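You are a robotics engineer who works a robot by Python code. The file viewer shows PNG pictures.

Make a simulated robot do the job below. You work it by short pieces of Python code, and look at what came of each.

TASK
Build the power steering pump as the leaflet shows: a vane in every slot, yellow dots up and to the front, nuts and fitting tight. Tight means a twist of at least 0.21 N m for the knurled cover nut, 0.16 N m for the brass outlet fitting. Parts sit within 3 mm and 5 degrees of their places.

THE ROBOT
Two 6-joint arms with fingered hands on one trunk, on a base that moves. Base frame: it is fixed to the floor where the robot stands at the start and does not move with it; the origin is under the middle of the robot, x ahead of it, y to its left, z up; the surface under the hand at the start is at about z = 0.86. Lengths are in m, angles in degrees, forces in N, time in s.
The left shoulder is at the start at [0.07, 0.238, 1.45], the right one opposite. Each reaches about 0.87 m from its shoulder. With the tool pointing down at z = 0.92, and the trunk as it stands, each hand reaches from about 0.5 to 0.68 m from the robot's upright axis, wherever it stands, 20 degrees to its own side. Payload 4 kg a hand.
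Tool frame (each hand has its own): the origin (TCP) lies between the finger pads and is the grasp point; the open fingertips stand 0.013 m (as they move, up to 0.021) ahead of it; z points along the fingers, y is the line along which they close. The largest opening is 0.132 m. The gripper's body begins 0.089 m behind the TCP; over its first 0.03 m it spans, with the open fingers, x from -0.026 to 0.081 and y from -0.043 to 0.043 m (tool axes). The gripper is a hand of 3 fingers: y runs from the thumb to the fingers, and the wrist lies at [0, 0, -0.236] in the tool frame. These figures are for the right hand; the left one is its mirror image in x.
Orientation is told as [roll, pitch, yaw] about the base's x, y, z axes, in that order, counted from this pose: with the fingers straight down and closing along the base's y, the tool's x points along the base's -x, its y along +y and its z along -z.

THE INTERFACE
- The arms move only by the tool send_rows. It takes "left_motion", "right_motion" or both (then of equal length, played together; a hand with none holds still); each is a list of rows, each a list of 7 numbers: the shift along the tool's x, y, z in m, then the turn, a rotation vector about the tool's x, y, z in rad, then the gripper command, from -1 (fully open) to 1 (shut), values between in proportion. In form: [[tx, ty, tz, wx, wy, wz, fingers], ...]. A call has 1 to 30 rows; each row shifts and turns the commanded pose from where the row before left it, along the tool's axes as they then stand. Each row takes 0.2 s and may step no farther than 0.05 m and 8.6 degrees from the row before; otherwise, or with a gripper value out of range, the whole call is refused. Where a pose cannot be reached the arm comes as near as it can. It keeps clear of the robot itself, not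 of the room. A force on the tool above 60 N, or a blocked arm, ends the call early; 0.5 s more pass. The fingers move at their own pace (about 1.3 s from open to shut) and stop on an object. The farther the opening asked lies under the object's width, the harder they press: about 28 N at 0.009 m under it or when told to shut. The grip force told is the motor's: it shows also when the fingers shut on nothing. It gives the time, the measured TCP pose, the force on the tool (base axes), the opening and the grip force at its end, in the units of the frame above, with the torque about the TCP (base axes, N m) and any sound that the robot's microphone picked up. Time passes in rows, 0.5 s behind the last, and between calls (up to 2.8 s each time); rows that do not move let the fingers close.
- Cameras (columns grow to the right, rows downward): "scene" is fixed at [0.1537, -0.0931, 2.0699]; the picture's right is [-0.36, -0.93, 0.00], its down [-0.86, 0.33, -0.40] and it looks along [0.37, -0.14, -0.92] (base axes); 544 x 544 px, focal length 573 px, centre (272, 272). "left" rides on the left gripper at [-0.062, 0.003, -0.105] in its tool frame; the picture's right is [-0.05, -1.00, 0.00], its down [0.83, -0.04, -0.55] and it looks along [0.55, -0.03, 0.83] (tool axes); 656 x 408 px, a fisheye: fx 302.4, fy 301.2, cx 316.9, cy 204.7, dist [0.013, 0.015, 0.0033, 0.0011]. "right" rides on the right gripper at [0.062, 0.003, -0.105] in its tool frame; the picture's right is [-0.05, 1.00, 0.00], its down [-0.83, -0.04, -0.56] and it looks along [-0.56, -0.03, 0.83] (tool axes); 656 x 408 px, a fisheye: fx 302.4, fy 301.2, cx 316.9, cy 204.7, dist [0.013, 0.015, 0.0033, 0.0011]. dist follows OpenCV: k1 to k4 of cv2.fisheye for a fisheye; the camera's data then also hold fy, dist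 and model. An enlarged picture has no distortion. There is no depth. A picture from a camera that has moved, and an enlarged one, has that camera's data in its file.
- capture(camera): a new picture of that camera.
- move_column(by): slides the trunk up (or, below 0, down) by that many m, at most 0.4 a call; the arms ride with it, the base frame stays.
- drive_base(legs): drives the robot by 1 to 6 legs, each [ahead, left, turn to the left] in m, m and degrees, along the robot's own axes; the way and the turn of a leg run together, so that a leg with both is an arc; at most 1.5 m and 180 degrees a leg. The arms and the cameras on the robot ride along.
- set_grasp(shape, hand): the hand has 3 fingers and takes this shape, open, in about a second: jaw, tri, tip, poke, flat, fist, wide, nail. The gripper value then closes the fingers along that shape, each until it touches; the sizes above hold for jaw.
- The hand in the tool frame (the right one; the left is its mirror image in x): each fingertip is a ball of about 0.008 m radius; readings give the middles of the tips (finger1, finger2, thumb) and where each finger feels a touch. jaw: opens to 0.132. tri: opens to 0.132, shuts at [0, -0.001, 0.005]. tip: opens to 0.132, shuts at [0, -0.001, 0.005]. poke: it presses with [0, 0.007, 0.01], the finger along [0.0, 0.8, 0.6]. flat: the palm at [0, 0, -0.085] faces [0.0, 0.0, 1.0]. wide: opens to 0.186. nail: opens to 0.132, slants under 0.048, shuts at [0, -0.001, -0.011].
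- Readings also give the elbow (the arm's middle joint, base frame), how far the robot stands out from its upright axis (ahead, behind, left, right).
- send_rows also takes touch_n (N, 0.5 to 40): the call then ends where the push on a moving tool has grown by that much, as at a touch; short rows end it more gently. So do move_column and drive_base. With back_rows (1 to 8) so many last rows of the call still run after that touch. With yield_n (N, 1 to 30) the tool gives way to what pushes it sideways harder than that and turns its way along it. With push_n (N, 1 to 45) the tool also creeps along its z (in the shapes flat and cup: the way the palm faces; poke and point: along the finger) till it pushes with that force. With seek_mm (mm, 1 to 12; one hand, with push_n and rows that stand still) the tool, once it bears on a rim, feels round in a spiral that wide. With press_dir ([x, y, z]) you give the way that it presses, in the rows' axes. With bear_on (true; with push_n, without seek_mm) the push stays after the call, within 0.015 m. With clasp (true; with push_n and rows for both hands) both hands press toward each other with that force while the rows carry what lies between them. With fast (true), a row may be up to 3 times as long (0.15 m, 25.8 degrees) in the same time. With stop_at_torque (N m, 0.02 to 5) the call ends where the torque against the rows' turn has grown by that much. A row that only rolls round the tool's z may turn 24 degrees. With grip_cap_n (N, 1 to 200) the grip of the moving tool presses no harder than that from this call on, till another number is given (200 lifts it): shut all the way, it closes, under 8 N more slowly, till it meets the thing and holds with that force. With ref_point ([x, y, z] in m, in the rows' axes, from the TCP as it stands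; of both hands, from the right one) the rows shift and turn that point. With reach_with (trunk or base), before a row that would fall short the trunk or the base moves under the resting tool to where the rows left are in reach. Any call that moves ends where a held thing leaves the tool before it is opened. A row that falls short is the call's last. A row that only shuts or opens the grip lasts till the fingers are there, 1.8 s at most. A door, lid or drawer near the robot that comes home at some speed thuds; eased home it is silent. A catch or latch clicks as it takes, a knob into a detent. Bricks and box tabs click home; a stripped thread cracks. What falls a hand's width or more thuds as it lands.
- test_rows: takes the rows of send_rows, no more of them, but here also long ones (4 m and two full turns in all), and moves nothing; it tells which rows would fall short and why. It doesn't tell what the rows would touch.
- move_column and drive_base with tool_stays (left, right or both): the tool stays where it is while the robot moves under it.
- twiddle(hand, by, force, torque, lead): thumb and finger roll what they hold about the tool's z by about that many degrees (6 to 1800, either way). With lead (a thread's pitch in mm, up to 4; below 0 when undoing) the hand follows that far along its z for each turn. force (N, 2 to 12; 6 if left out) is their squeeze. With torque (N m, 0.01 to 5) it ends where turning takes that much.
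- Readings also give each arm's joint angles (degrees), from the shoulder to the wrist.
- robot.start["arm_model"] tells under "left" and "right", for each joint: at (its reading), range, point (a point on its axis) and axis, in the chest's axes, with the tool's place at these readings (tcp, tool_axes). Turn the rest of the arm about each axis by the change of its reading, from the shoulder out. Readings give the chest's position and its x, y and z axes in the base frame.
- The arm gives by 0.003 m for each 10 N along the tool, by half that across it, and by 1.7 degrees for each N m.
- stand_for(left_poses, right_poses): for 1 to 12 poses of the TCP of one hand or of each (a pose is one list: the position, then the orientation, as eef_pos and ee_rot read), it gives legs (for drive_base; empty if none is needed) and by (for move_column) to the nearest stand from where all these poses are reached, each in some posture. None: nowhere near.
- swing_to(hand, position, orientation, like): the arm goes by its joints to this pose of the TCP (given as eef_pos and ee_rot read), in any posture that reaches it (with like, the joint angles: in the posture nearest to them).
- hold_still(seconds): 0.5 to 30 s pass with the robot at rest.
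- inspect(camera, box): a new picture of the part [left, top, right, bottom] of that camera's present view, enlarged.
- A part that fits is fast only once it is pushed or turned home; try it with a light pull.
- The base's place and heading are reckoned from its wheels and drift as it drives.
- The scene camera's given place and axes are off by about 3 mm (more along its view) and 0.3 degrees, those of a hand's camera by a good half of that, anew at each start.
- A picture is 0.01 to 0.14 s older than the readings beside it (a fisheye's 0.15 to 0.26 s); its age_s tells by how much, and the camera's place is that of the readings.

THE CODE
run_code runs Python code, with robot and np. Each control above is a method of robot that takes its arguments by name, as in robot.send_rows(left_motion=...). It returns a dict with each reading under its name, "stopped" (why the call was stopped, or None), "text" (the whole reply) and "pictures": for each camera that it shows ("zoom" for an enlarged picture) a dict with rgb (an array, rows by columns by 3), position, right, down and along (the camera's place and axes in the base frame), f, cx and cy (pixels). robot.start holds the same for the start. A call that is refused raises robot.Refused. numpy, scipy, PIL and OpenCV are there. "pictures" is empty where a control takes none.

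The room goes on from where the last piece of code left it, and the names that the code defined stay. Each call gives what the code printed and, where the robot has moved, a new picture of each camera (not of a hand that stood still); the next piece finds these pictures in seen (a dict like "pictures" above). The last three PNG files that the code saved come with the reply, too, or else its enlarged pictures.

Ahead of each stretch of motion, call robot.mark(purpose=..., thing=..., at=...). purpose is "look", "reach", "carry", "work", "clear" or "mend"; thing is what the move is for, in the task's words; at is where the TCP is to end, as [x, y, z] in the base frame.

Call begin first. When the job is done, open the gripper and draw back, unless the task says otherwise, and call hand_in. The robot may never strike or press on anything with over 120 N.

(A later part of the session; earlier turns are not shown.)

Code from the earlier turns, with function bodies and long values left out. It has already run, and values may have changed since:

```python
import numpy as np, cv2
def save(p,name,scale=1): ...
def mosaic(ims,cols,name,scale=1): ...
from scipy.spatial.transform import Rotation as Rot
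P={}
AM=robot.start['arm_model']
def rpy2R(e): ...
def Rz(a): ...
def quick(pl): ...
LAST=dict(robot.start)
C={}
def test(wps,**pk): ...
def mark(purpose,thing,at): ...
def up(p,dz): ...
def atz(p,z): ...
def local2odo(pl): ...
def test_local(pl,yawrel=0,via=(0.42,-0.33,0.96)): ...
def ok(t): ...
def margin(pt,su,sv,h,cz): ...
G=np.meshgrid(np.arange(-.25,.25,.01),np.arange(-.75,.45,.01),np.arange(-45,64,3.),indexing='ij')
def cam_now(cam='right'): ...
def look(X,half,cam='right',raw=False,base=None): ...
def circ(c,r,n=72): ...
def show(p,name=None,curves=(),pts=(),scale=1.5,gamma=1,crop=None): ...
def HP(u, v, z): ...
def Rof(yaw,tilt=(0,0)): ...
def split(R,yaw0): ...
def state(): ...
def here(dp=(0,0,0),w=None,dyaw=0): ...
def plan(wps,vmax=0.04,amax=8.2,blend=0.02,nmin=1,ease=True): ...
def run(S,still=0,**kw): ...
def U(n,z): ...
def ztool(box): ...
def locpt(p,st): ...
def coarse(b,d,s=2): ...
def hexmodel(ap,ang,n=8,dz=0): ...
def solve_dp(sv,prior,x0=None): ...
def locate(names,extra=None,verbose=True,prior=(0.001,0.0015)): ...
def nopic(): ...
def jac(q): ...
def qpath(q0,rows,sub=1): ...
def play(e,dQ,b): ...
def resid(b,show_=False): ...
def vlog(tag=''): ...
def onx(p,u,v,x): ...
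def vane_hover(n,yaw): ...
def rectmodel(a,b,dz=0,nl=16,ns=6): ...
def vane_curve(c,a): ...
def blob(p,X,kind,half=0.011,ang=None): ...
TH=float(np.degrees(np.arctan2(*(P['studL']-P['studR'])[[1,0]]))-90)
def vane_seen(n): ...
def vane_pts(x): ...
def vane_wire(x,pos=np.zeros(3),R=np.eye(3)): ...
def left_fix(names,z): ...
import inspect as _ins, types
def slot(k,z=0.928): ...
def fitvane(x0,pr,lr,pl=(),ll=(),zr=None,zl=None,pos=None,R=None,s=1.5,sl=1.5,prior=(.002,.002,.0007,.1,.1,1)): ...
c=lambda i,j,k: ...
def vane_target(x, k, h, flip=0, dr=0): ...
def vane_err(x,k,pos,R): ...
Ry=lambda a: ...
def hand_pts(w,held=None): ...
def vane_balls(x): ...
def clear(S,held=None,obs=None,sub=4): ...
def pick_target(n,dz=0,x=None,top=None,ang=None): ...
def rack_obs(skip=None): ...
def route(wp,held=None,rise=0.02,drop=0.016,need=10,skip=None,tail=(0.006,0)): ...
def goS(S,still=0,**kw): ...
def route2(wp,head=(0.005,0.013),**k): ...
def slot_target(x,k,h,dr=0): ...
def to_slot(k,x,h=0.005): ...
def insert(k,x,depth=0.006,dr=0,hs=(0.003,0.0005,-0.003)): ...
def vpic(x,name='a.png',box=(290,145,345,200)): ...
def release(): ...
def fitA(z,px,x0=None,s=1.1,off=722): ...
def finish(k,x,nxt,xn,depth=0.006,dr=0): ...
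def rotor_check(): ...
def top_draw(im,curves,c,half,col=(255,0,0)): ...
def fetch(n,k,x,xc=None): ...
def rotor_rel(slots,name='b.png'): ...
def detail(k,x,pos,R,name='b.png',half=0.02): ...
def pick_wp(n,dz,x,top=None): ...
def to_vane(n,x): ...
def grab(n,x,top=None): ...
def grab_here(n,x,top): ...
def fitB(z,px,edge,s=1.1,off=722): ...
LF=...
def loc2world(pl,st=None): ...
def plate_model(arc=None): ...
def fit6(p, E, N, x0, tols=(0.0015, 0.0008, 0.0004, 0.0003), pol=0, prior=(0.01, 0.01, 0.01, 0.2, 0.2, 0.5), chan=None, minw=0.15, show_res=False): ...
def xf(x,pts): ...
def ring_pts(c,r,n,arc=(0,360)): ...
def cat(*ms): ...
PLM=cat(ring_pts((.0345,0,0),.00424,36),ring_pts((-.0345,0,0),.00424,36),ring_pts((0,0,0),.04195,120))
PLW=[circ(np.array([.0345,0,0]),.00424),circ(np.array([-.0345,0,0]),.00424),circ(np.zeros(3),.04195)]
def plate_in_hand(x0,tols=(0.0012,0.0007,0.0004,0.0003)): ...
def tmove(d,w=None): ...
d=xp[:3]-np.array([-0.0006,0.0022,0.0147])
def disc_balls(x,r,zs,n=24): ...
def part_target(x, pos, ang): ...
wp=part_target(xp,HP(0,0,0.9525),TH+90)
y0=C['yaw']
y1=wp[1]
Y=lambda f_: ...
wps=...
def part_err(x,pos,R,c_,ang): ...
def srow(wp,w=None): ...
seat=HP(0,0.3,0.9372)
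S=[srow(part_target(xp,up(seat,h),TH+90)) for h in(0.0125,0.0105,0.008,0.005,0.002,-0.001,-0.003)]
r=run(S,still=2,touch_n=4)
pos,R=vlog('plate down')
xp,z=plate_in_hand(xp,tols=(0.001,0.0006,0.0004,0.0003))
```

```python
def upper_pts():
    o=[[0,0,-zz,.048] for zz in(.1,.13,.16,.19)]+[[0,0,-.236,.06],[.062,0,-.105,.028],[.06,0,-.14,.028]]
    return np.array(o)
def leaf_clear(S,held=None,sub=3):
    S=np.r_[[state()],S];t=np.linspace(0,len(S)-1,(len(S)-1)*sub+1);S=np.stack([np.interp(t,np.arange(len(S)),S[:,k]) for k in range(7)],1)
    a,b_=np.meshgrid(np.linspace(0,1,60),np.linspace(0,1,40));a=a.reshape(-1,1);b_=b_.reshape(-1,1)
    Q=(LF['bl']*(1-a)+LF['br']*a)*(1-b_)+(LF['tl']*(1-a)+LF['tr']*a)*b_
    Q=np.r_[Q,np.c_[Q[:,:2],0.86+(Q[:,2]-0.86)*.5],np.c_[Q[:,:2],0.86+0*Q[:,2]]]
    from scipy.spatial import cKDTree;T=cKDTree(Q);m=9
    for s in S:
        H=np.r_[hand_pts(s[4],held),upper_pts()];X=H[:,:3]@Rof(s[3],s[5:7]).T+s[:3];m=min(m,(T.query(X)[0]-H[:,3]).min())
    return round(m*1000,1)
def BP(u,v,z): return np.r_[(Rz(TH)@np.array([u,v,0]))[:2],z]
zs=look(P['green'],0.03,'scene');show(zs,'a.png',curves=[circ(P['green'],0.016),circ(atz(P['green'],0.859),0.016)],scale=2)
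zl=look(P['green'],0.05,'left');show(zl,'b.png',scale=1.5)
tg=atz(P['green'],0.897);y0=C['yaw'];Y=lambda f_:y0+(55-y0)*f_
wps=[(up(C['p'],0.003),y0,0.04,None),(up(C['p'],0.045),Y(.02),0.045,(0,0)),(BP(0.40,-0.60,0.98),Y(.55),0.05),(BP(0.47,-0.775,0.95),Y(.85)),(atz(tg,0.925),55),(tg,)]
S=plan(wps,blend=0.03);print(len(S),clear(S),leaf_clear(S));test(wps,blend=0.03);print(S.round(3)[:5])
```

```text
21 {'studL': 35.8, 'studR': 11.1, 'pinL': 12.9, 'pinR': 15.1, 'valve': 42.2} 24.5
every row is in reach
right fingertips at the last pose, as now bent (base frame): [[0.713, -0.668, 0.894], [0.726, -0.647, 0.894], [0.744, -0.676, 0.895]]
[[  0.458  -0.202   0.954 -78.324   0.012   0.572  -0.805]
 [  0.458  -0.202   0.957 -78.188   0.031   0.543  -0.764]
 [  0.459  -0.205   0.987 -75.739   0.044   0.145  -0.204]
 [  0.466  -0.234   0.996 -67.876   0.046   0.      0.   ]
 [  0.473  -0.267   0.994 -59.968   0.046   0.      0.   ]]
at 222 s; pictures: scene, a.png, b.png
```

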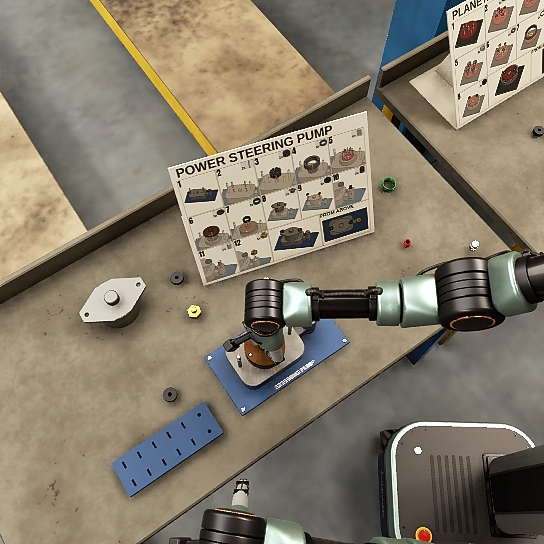

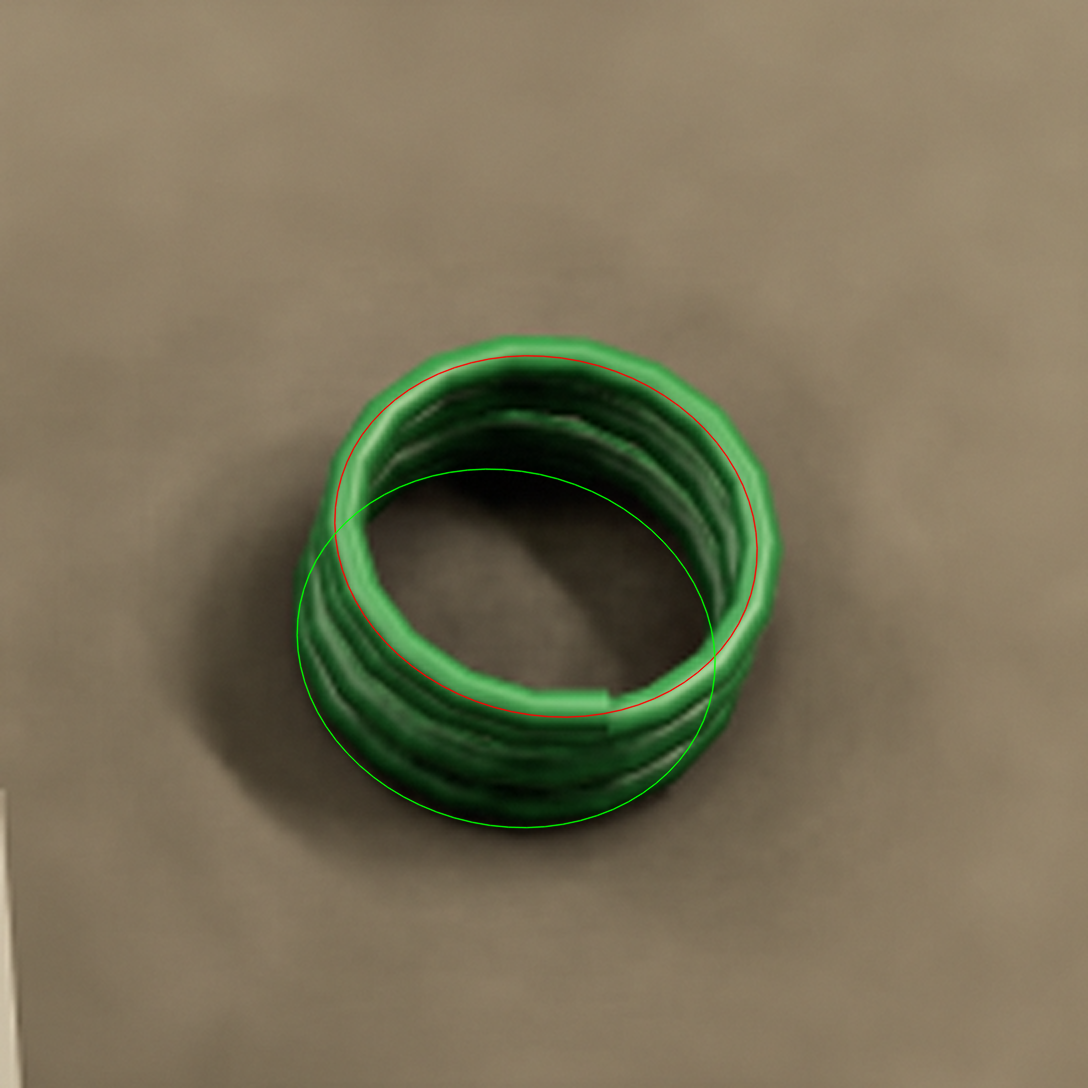

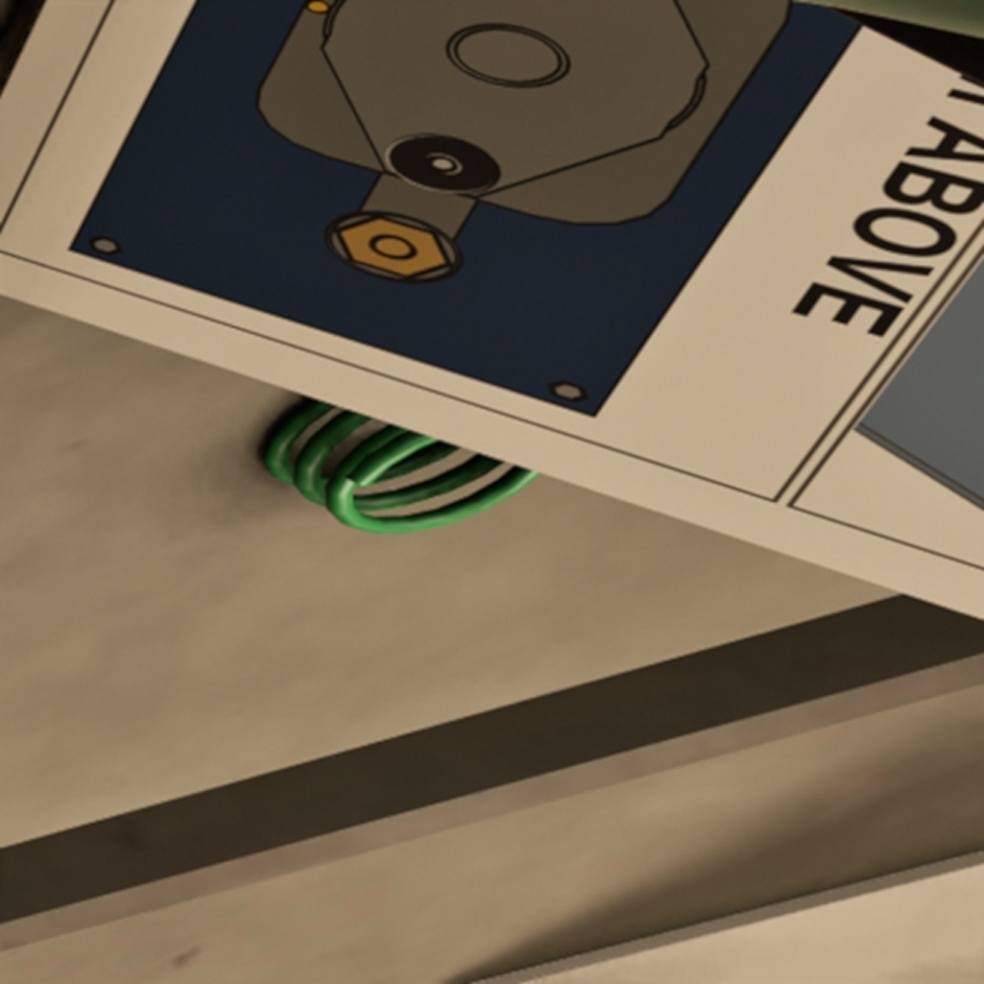

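```python
P['green']=np.array([0.7480,-0.6353,0.8755]);GG=np.array([-0.0006,0.002,0])
mark('clear','copper plate',up(C['p'],0.04));r=run([here(w=0.036)])
tg=atz(P['green']-Rof(55)@GG,0.879);y0=C['yaw'];Y=lambda f_:y0+(55-y0)*f_
wps=[(up(C['p'],0.048),Y(.02),0.042,(0,0)),(BP(0.40,-0.60,0.98),Y(.55),0.05),(BP(0.47,-0.775,0.95),Y(.85)),(atz(tg,0.925),55),(tg,)]
S=plan(wps,blend=0.03);print(len(S),clear(S),leaf_clear(S))
mark('reach','green spring',tg);goS(S,still=2)
z=ztool([255,110,385,240]);show(z,'a.png',curves=[circ(np.array([-0.0006,0.002,0.0035]),0.0155),circ(np.array([-0.0006,0.002,0.0185]),0.0155)],scale=1.5)
show(look(HP(0,0,0.935),0.05,'scene'),'b.png',scale=1.5)
```

```text
t 223.6 stop: None | pos [0.4619, -0.2209, 0.9554] rot [0.9, 0.5, -80.8] F [0.7, 0.0, 2.5] T [-0.03, 0.04, -0.01] w 0.0345 gf 0.1 q [38.4, -0.4, 0.0, 45.5, -0.8, -82.9, 55.9]
    right_touch: [-, -, [-0.0027, -0.029, 0.0141]]
    right joints allow a turn about the tool's z of: [110.0, -220.0]
    meanF [-0.07, 0.01, 0.16]
   world [ 0.4596 -0.2029  0.9554] yaw -78.38 tilt [ 0.67 -0.78] | meas-cmd mm [ 1.62 -0.8   2.69] dyaw -0.06 dtilt [0.1  0.02]
20 {'studL': 41.1, 'studR': 11.5, 'pinL': 21.7, 'pinR': 22.4, 'valve': 43.5} 26.9
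t 228.2 stop: None | pos [0.733, -0.6683, 0.8788] rot [0.4, -0.1, 52.7] F [0.0, 0.2, 0.5] T [-0.01, 0.0, 0.02] w 0.0486 gf 0.0 q [8.0, 47.3, 0.0, 36.6, 55.3, -62.8, -119.6]
    right joints allow a turn about the tool's z of: [290.0, -50.0]
    meanF [0.5, -0.07, -0.54]
   world [ 0.7493 -0.6385  0.8788] yaw 55.12 tilt [0.31 0.27] | meas-cmd mm [ 0.02 -1.55 -0.21] dyaw 0.12 dtilt [0.31 0.27]
at 228 s; pictures: scene, right, a.png, b.png
```

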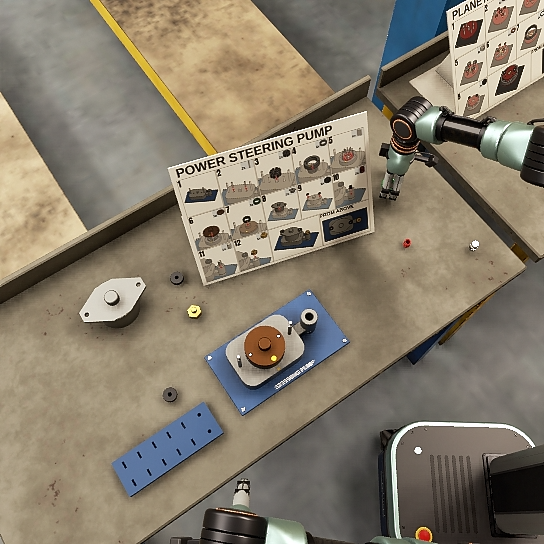

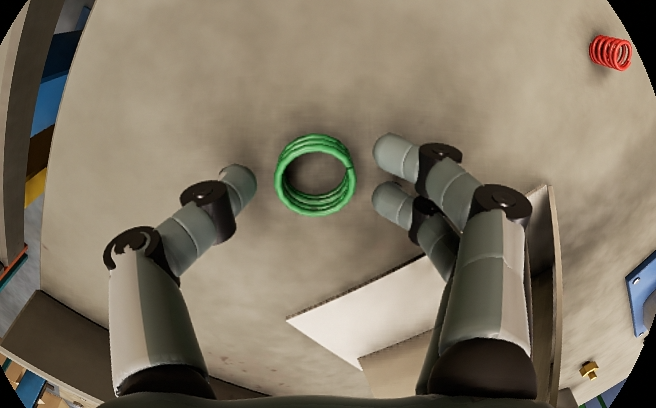

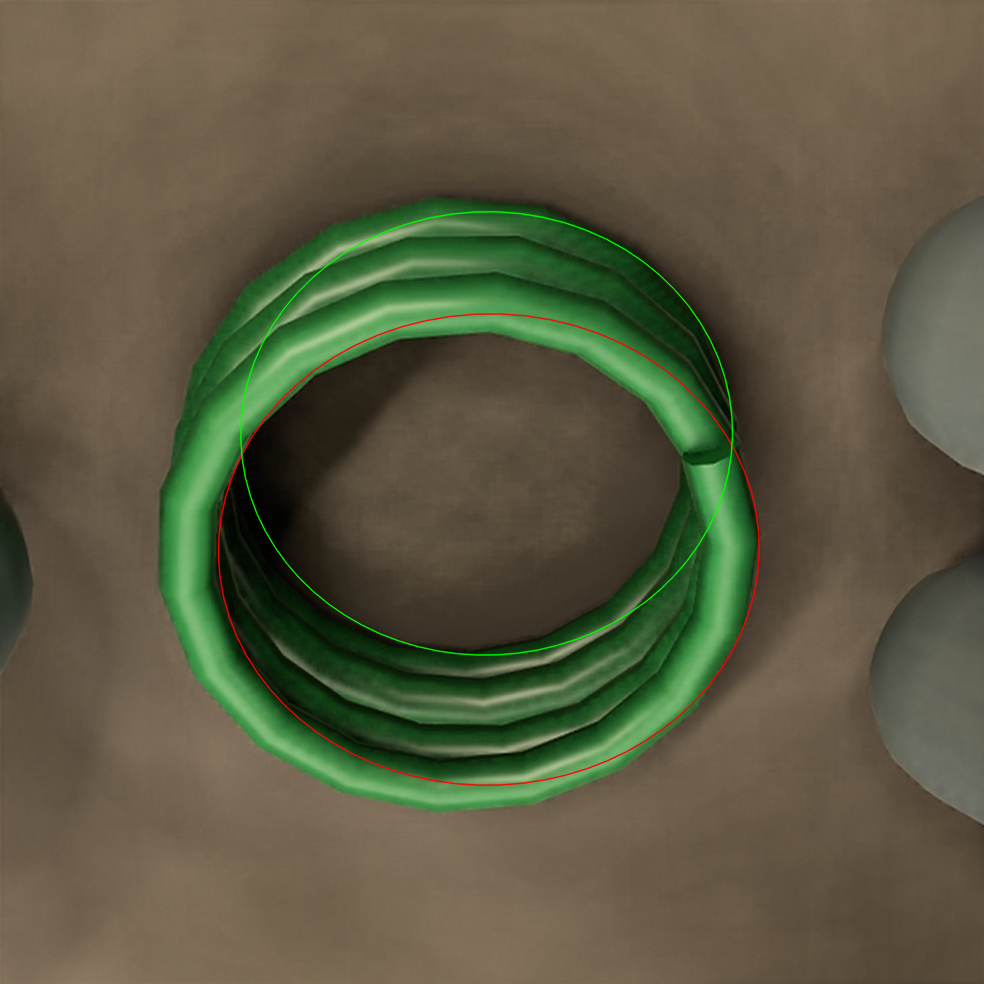

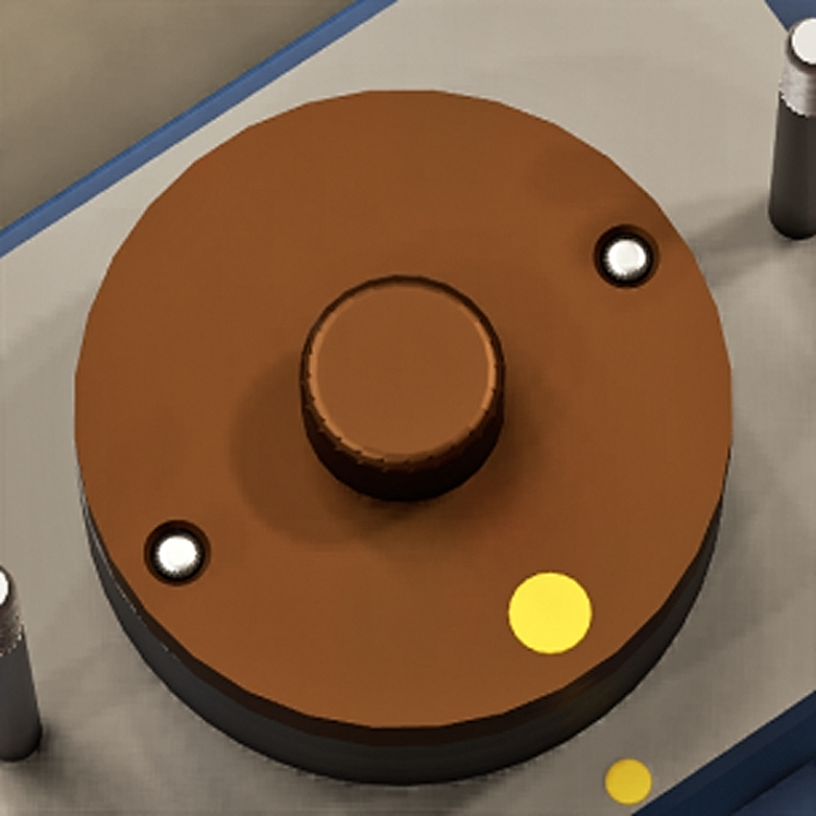

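```python
d=np.array([0.0001,-0.0015,0.0035])
mark('reach','green spring',tmove(d)[:3])
r=run([tmove(d,0.042),tmove(d,0.0)],still=2,grip_cap_n=6);print(r['right_fingertips'])
def coil(c_,h=0.0142,r=0.0156): return [circ(np.array(c_),r),circ(np.array(c_)+[0,0,h],r)]
z=ztool([255,110,385,240]);show(z,'a.png',curves=coil([-0.0006,0.0018,-0.0005]),scale=1.5)
```

```text
t 230.2 stop: None | pos [0.7338, -0.6699, 0.8775] rot [0.3, -0.1, 52.5] F [-0.1, -0.2, 0.1] T [-0.02, 0.03, 0.01] w 0.0268 gf 5.9 q [9.6, 46.8, 0.0, 34.1, 54.7, -62.1, -121.1]
    right_touch: [[0.0067, 0.016, 0.005], [-0.0076, 0.0168, 0.0046], [0.0012, -0.0161, 0.0042]]
    right joints allow a turn about the tool's z of: [290.0, -50.0]
    meanF [-0.4, -0.06, -0.18]
   world [ 0.7502 -0.6401  0.8775] yaw 54.92 tilt [0.26 0.19] | meas-cmd mm [-0.28 -2.18  1.99] dyaw -0.08 dtilt [0.26 0.19]
[[0.0121, 0.0214, 0.0056], [-0.0122, 0.0224, 0.0047], [0.0003, -0.0224, 0.0045]]
at 230 s; pictures: scene, right, a.png
```

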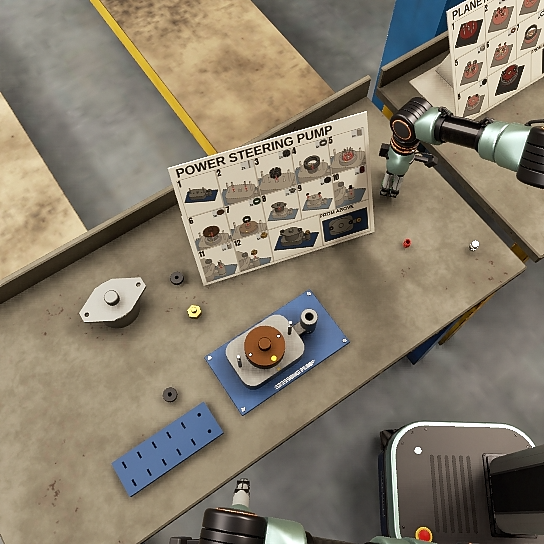

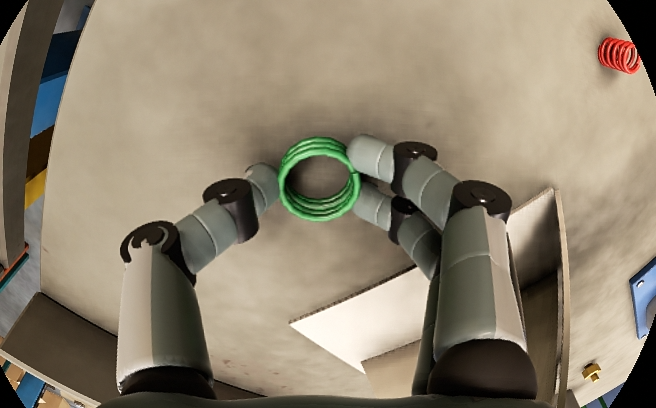

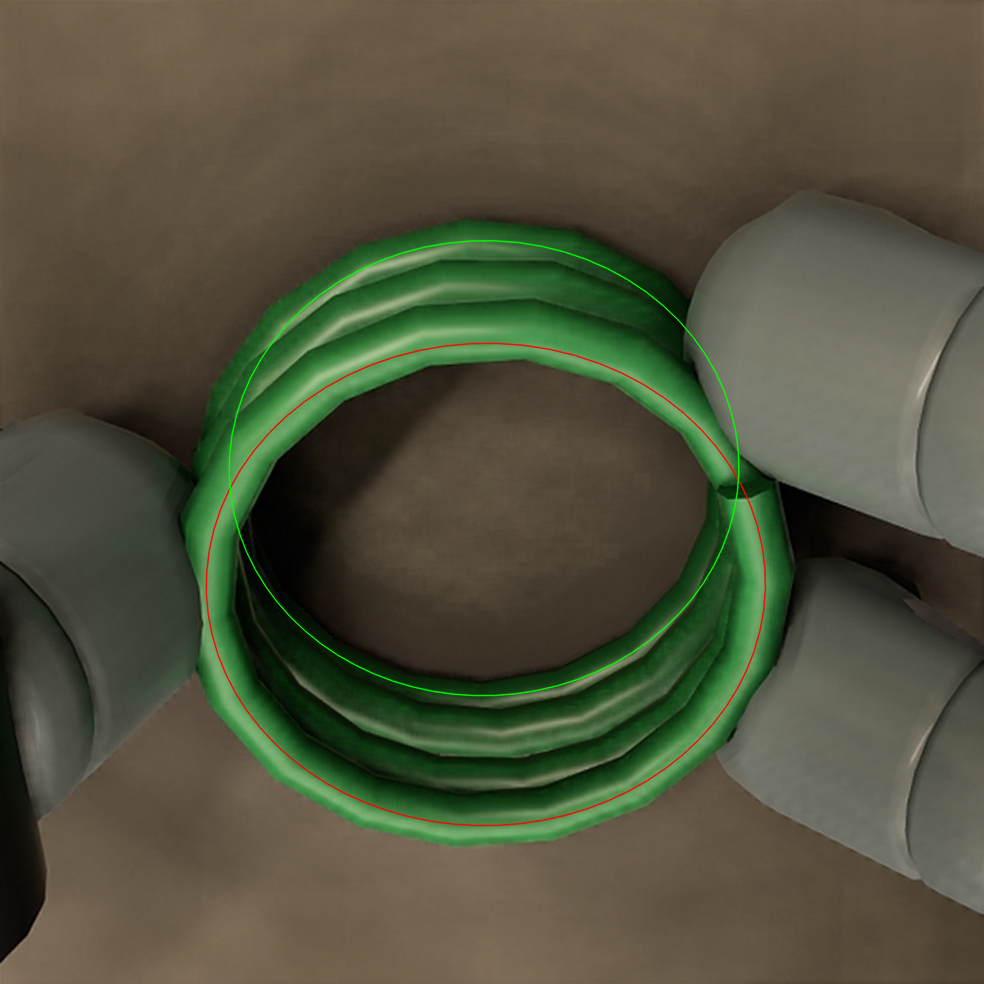

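```python
xg=np.r_[-0.0005,0.00185,0.0152,0,0,0]
BOSS=HP(-0.2,0.2,0.9523)
y1=72;tg=up(BOSS,0.005)-Rof(y1)@xg[:3]
wps=[(up(C['p'],0.04),55,None,(0,0)),(BP(0.47,-0.775,0.955),57),(BP(0.405,-0.60,0.985),62),(HP(0,-70,1.006),70),(atz(tg,1.0),y1),(tg,)]
S=plan(wps,blend=0.03);hb=disc_balls(xg,.017,(-.002,-.014));print(len(S),clear(S,hb),leaf_clear(S,hb))
e=S[-1].copy();e[2]=0.953;e[4]=0.042;print(clear([e],sub=1))
S[:,4]=0
mark('carry','green spring',tg);goS(S,still=2)
locate(['hdot','studL','studR','valve','bNL','bFL','bNR','bFR']);pos,R=vlog('green hover');print(LAST['right_fingertips'])
z=ztool([255,100,385,230]);show(z,'a.png',curves=coil([-0.0005,0.00185,-0.0005]),scale=1.5)
zp=look(HP(0,0,0.9378),0.055);xw,g=fit6(zp,*PLM,np.r_[HP(0,0.2,0.9378),0,0,np.radians(TH+90)],tols=(0.001,0.0006,0.0004,0.0003),prior=(.01,.01,.001,.003,.003,.05))
print((Rz(-TH)@(xw[:3]-HP(0,0,0.9378))*1000).round(2))
show(zp,'b.png',curves=[xf(xw,c_) for c_ in PLW]+[circ(up(xw[:3],0.0135),0.01275)],scale=1.5)
```

```text
18 {'studL': 28.1, 'studR': 11.1, 'pinL': 26.2, 'pinR': 26.4, 'valve': 51.2} 30.5
{'studL': 27.1, 'studR': 37.6, 'pinL': 11.5, 'pinR': 22.1, 'valve': 72.7}
t 235.3 stop: None | pos [0.4652, -0.2231, 0.9721] rot [0.0, -0.2, 69.6] F [-0.2, 0.4, -0.2] T [0.02, -0.03, 0.0] w 0.0273 gf 5.9 q [38.1, 0.3, 0.0, 49.6, 0.2, -87.3, -94.9]
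    right_touch: [[0.007, 0.0158, 0.005], [-0.0076, 0.016, 0.005], [0.0, -0.0156, 0.0037]]
    right joints allow a turn about the tool's z of: [260.0, -70.0]
    meanF [0.02, 0.16, -0.34]
   world [ 0.463  -0.205   0.9721] yaw 72.02 tilt [ 0.19 -0.06] | meas-cmd mm [ 0.65 -1.06 -0.4 ] dyaw 0.02 dtilt [ 0.19 -0.06]
   locate {'hdot': 1.0, 'studL': 0.4, 'studR': 0.3, 'bNL': 1.1} DP [ 0.59  0.83 -0.14  0.07  0.46 -1.41]
   vision tool [ 0.4622 -0.2041  0.9724] [ 0.01 -0.1  71.99] vis-cmd mm [-0.12 -0.17 -0.14]
[[0.0117, 0.0195, 0.0053], [-0.0122, 0.0224, 0.0047], [0.0003, -0.0224, 0.0045]]
   fit6 t [ 460.62 -202.17  937.76] yaw 103.29 axis [-0.03 -0.01] inl 0.42
[-0.12  0.92 -0.04]
at 235 s; pictures: scene, right, a.png, b.png
```

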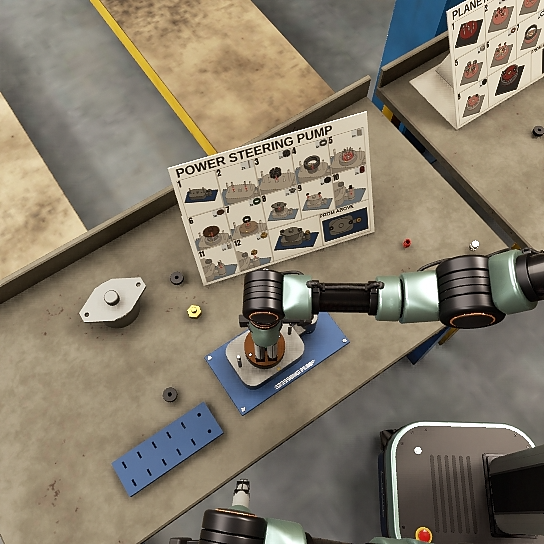

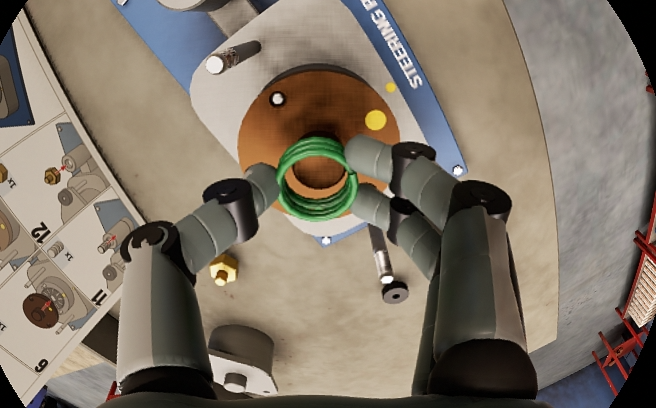

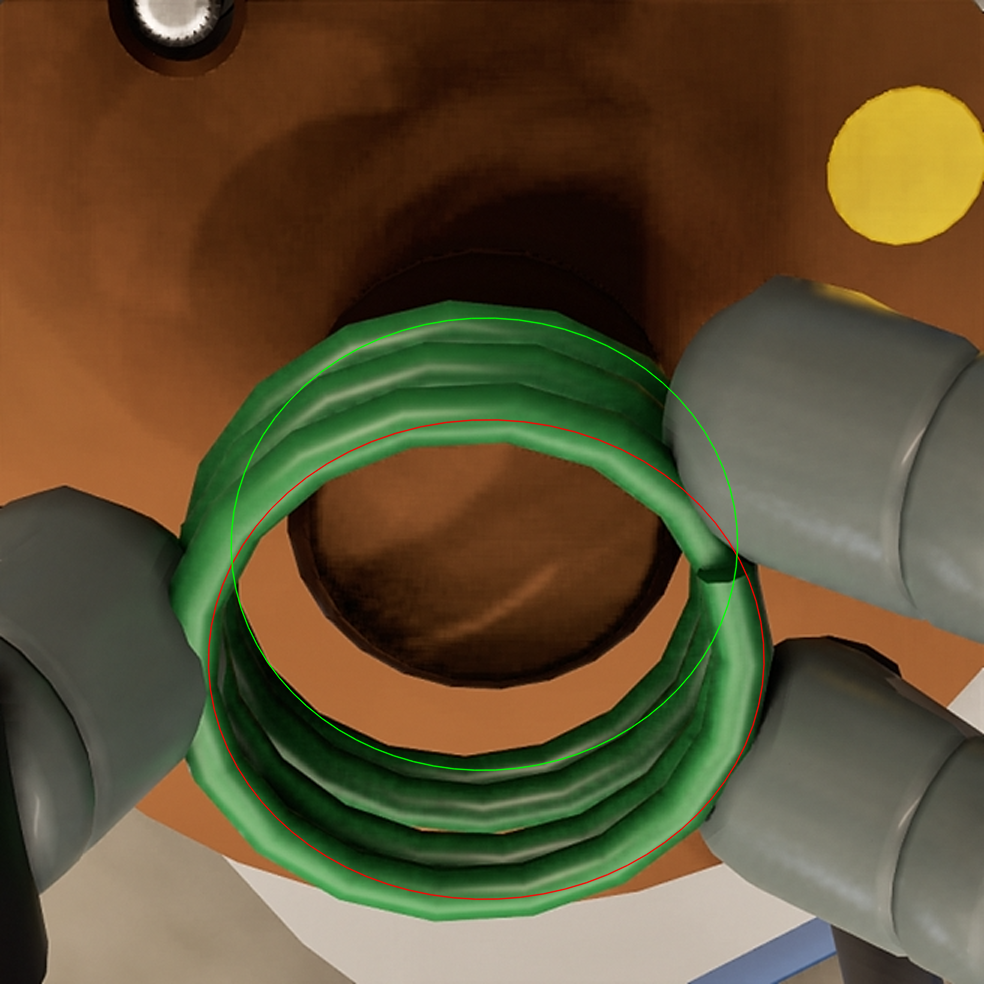

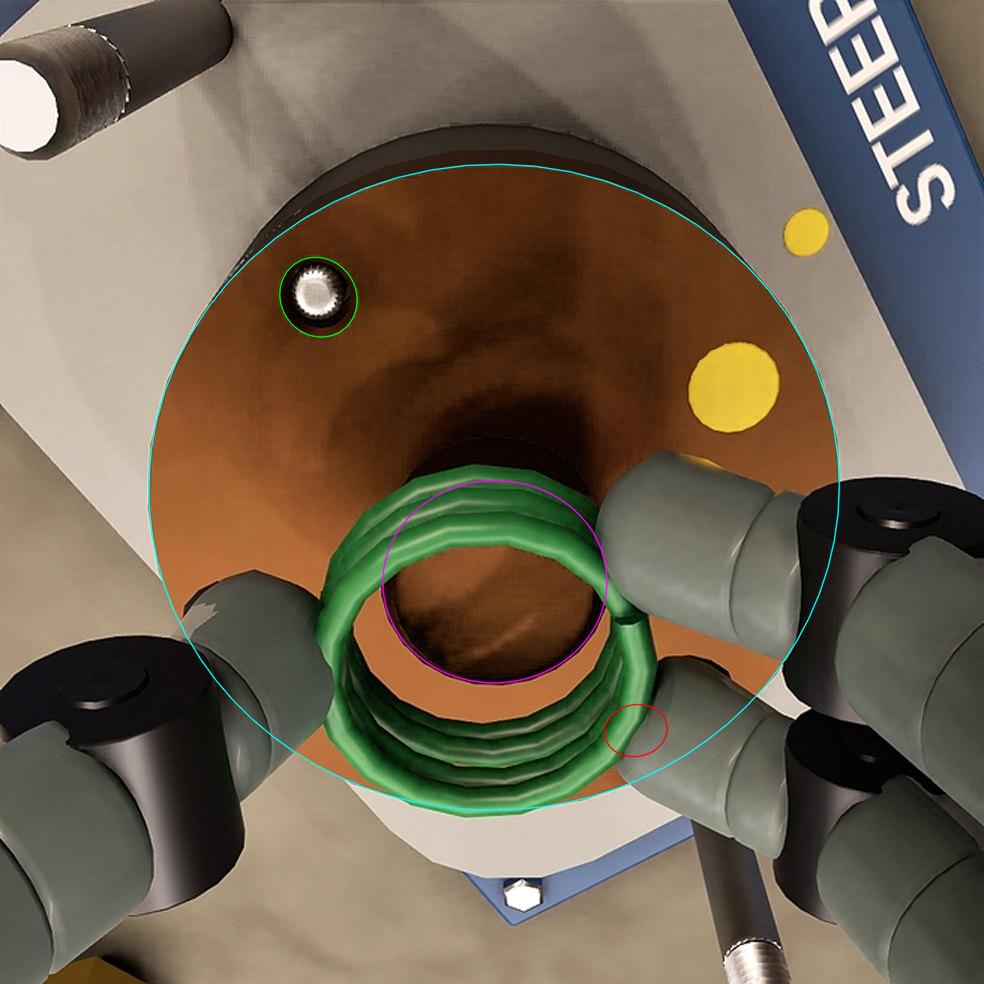

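```python
xg[:2]=[-0.0006,0.0009];PLATE=xw[:3].copy()
tg=up(PLATE,0.0008)-Rof(72)@xg[:3]
S=[np.r_[up(tg,h),72,0,0,0] for h in(0.016,0.012,0.008,0.004,0)]
mark('carry','green spring',tg);r=run(S,still=2,touch_n=2.5)
locate(['hdot','studL','studR','valve','bNL','bFL','bNR','bFR']);pos,R=vlog('green down')
mosaic([show(ztool([255,100,385,230]),curves=coil([-0.0006,0.0009,-0.0005]),scale=1.2),show(look(HP(0,0,0.945),0.04,'left'),scale=1.2,gamma=.7)],2,'a.png')
```

```text
t 236.9 stop: None | pos [0.4655, -0.2227, 0.9561] rot [0.0, -0.1, 69.6] F [0.5, 0.5, 0.3] T [0.0, 0.0, 0.03] w 0.0272 gf 6.4 q [39.3, 0.2, 0.0, 44.2, 0.2, -83.2, -94.9]
    right_touch: [[0.0072, 0.0163, 0.0051], [-0.0086, 0.0155, 0.0048], [0.0006, -0.0156, 0.0039]]
    right joints allow a turn about the tool's z of: [260.0, -70.0]
    meanF [0.08, 0.19, 0.81]
   world [ 0.4632 -0.2046  0.9561] yaw 72.02 tilt [ 0.1  -0.03] | meas-cmd mm [ 1.96 -1.57  2.34] dyaw 0.02 dtilt [ 0.1  -0.03]
   locate {'hdot': 0.4, 'studL': 0.6, 'studR': 0.2} DP [ 0.34  1.34  1.33 -0.58  0.06 -1.08]
   vision tool [ 0.4616 -0.2034  0.9541] [ 0.12 -0.08 72.  ] vis-cmd mm [ 0.28 -0.43  0.34]
at 237 s; pictures: scene, right, a.png
```

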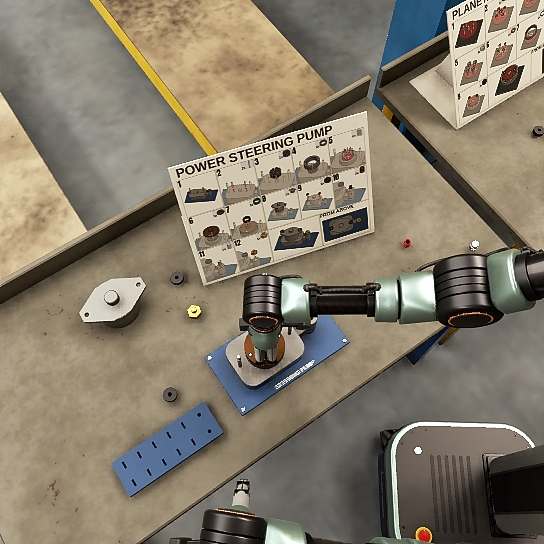

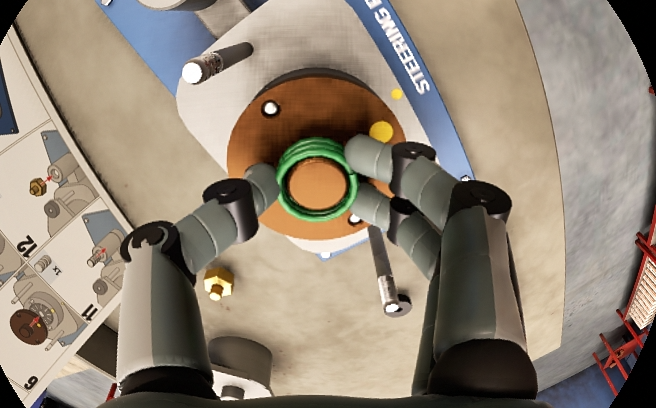

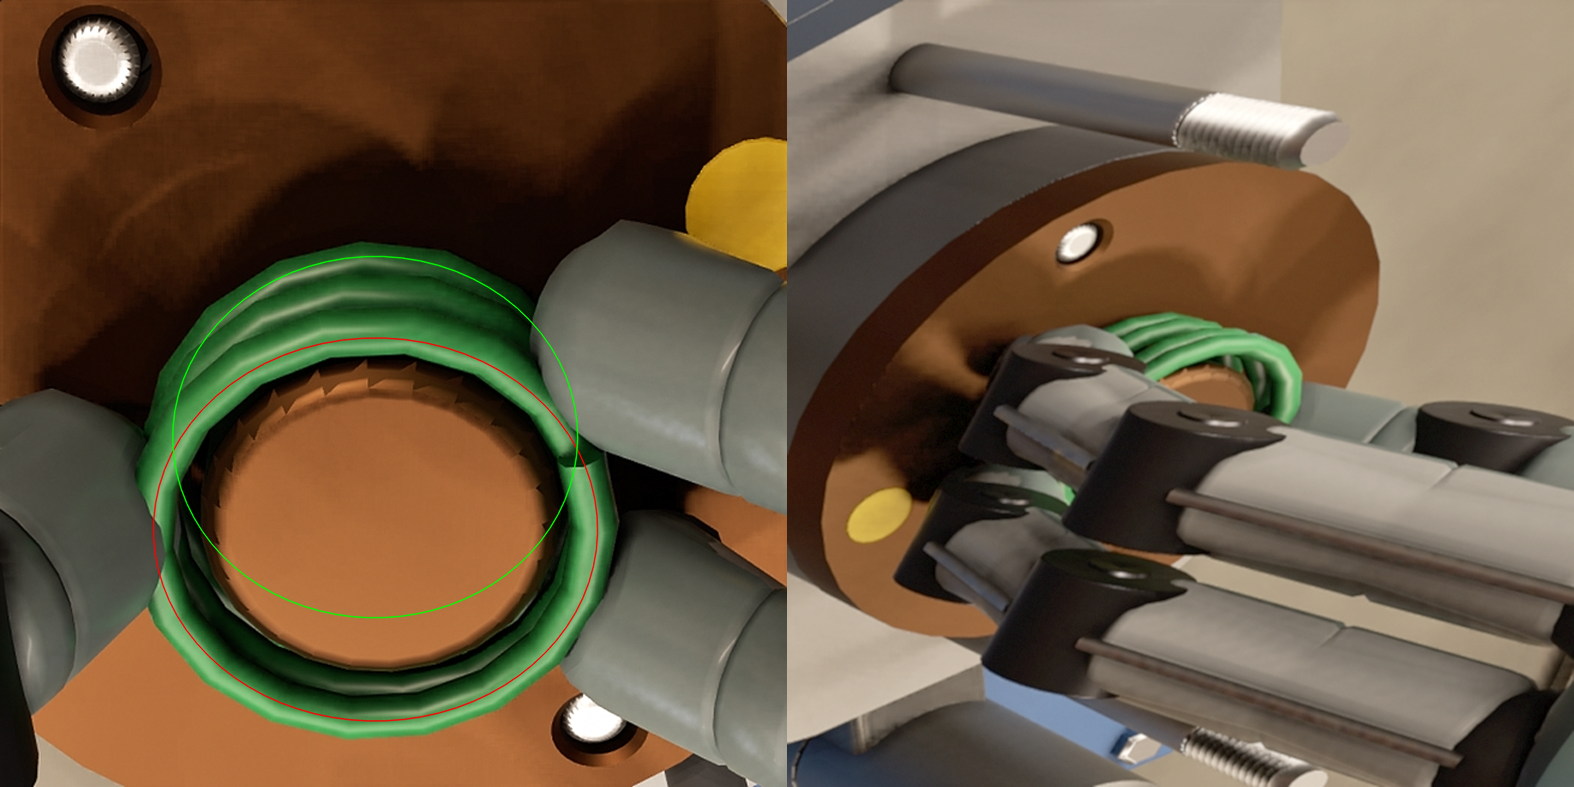

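```python
def best_stand(groups,top=5,sumax=0.2):
    # groups: list of point lists; each group may have its own trunk height
    Ms=[];Cz=[]
    czs=[1.4885,1.45,1.41,1.37,1.33]
    for pts,free in groups:
        A_=np.stack([np.minimum.reduce([margin(np.array(p),*G,cz) for p in pts]) for cz in (czs if free else czs[:1])]);Ms.append(A_.max(0));Cz.append(A_.argmax(0))
    M=np.minimum.reduce(Ms);M=np.where(G[0]<=sumax,M,-99)
    for h in range(-36,55,9):
        m=np.where(np.abs(G[2]-h)<1.6,M,-99);i=np.unravel_index(m.argmax(),m.shape)
        if m[i]>-6: print([float(round(g[i],2)) for g in G],'margin',[round(float(a[i]),1) for a in Ms],'cz',[czs[c_[i]] for c_ in Cz])
hH=U('shaft',1.035)
place=[U('shaft',0.979),hH,hH+[0.06,0,0]]
studs=[U('studL',0.975),U('studL',1.0),U('studR',0.975),U('studR',1.0)]
print('all, fixed trunk');best_stand([(place+studs+[U('cboss',0.931),U('cboss',1.0),U('nut1',0.874),U('nut2',0.874)],0)])
print('all, trunk free');best_stand([(place+studs,0),([U('cboss',0.931),U('cboss',0.96)],1),([U('nut1',0.874),U('nut1',0.9)],1),([U('nut2',0.874),U('nut2',0.9)],1)])
print('place+nuts');best_stand([(place+studs+[U('nut1',0.874),U('nut2',0.874)],0)])
print('cover only+nut1');best_stand([(place+studs+[U('cboss',0.931),U('cboss',1.0),U('nut1',0.874)],0)])
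valve=[U('valve',0.945),U('valve',0.98)]
print('valve parts');best_stand([(valve+[U('red',0.874),U('red',0.95),U('spool',0.884),U('spool',0.95),U('fit',0.878),U('fit',0.95)],0)])
print('valve parts no fit');best_stand([(valve+[U('red',0.874),U('red',0.95),U('spool',0.884),U('spool',0.95)],0)])
```

```text
all, fixed trunk
[0.19, 0.2, -18.0] margin [-2.7] cz [1.4885]
[0.14, 0.15, -9.0] margin [-0.7] cz [1.4885]
[0.08, 0.08, 0.0] margin [-3.9] cz [1.4885]
[0.04, 0.01, 9.0] margin [-4.3] cz [1.4885]
[0.01, -0.07, 18.0] margin [-4.5] cz [1.4885]
[0.0, -0.14, 27.0] margin [-4.0] cz [1.4885]
[0.0, -0.21, 36.0] margin [-1.6] cz [1.4885]
[0.01, -0.27, 45.0] margin [0.6] cz [1.4885]
[0.01, -0.33, 54.0] margin [3.3] cz [1.4885]
all, trunk free
[0.19, 0.29, -27.0] margin [12.1, 2.9, 6.8, 2.2] cz [1.4885, 1.45, 1.4885, 1.33]
[0.16, 0.28, -18.0] margin [10.2, 10.0, 14.3, 8.9] cz [1.4885, 1.45, 1.45, 1.33]
[0.09, 0.2, -9.0] margin [9.0, 10.8, 8.1, 10.3] cz [1.4885, 1.41, 1.4885, 1.33]
[0.03, 0.13, 0.0] margin [5.5, 11.3, 6.2, 8.5] cz [1.4885, 1.37, 1.4885, 1.33]
[-0.02, 0.04, 9.0] margin [4.6, 7.6, 3.5, 7.8] cz [1.4885, 1.33, 1.4885, 1.33]
[-0.05, -0.05, 18.0] margin [3.7, 2.3, 2.3, 10.6] cz [1.4885, 1.33, 1.4885, 1.33]
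[-0.06, -0.14, 27.0] margin [4.1, 1.5, 1.7, 16.8] cz [1.4885, 1.33, 1.4885, 1.33]
[-0.06, -0.22, 36.0] margin [4.6, 2.7, 2.8, 16.2] cz [1.4885, 1.33, 1.4885, 1.37]
[-0.05, -0.29, 45.0] margin [4.2, 6.9, 5.0, 20.1] cz [1.4885, 1.33, 1.4885, 1.37]
[-0.03, -0.36, 54.0] margin [8.5, 11.9, 7.2, 24.1] cz [1.4885, 1.33, 1.4885, 1.41]
place+nuts
[0.19, 0.19, -18.0] margin [-1.2] cz [1.4885]
[0.14, 0.15, -9.0] margin [-0.7] cz [1.4885]
[0.08, 0.08, 0.0] margin [-3.9] cz [1.4885]
[0.04, 0.01, 9.0] margin [-4.3] cz [1.4885]
[0.01, -0.07, 18.0] margin [-3.8] cz [1.4885]
[-0.01, -0.14, 27.0] margin [-2.7] cz [1.4885]
[-0.02, -0.22, 36.0] margin [-0.5] cz [1.4885]
[-0.02, -0.29, 45.0] margin [2.3] cz [1.4885]
[-0.01, -0.35, 54.0] margin [5.9] cz [1.4885]
cover only+nut1
[0.19, 0.27, -27.0] margin [0.2] cz [1.4885]
[0.17, 0.27, -18.0] margin [8.0] cz [1.4885]
[0.11, 0.18, -9.0] margin [4.6] cz [1.4885]
[0.07, 0.09, 0.0] margin [-0.6] cz [1.4885]
[0.03, 0.01, 9.0] margin [-3.1] cz [1.4885]
[0.01, -0.07, 18.0] margin [-4.5] cz [1.4885]
[0.0, -0.14, 27.0] margin [-4.0] cz [1.4885]
[0.0, -0.21, 36.0] margin [-1.6] cz [1.4885]
[0.01, -0.27, 45.0] margin [0.6] cz [1.4885]
[0.01, -0.33, 54.0] margin [3.3] cz [1.4885]
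valve parts
[0.01, -0.16, 0.0] margin [-5.8] cz [1.4885]
[-0.02, -0.17, 9.0] margin [-3.4] cz [1.4885]
valve parts no fit
[0.19, -0.12, -18.0] margin [1.5] cz [1.4885]
[0.11, -0.14, -9.0] margin [4.4] cz [1.4885]
[0.0, -0.19, 0.0] margin [4.6] cz [1.4885]
[-0.11, -0.28, 9.0] margin [5.2] cz [1.4885]
[-0.18, -0.4, 18.0] margin [5.4] cz [1.4885]
[-0.21, -0.53, 27.0] margin [7.2] cz [1.4885]
[-0.17, -0.65, 36.0] margin [4.9] cz [1.4885]
[-0.13, -0.73, 45.0] margin [4.7] cz [1.4885]
[-0.05, -0.75, 54.0] margin [0.9] cz [1.4885]
at 237 s; pictures: none, as the robot has not moved
```

```python
print(AM['right']['range']);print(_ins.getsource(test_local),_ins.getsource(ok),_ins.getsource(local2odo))
S2=(0.01,-0.33,54)
for nm,zz in(('cboss',0.931),('cboss',1.0),('shaft',1.035),('studR',1.0),('studL',1.0),('nut1',.874),('nut2',.874),('valve',.945),('valve',1.0),('red',.874),('spool',.884),('fit',.878)):
    pl=locpt(U(nm,zz),S2);print(nm,pl.round(3),np.round([float(v) for v in quick(pl-[0.005,0,1.4885])],2))
save(cam_now('left'),'a.png',2)
```

```text
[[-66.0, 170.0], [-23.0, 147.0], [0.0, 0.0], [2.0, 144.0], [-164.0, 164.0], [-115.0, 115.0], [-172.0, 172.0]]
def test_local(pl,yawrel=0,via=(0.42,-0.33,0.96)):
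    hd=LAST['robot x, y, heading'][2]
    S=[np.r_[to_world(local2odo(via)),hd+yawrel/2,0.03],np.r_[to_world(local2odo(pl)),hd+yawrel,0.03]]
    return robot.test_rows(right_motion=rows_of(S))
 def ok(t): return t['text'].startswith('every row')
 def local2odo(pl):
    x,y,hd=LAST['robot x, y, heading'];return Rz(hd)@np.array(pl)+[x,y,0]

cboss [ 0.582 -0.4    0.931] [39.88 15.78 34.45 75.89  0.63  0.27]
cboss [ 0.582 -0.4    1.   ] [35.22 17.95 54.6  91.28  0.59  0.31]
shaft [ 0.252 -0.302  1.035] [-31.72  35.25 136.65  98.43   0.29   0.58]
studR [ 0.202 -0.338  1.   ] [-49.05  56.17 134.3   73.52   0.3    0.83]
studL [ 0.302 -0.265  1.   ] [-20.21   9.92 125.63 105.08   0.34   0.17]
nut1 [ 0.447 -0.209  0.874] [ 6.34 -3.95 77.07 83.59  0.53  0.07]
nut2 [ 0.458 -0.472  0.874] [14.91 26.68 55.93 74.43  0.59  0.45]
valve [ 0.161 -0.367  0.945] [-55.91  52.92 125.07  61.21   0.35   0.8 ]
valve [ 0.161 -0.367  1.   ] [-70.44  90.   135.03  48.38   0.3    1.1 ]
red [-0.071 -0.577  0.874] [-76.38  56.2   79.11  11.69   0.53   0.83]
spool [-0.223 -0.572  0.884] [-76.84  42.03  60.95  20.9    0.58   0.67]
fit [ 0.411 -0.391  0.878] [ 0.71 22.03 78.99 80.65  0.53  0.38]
at 237 s; pictures: a.png
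```

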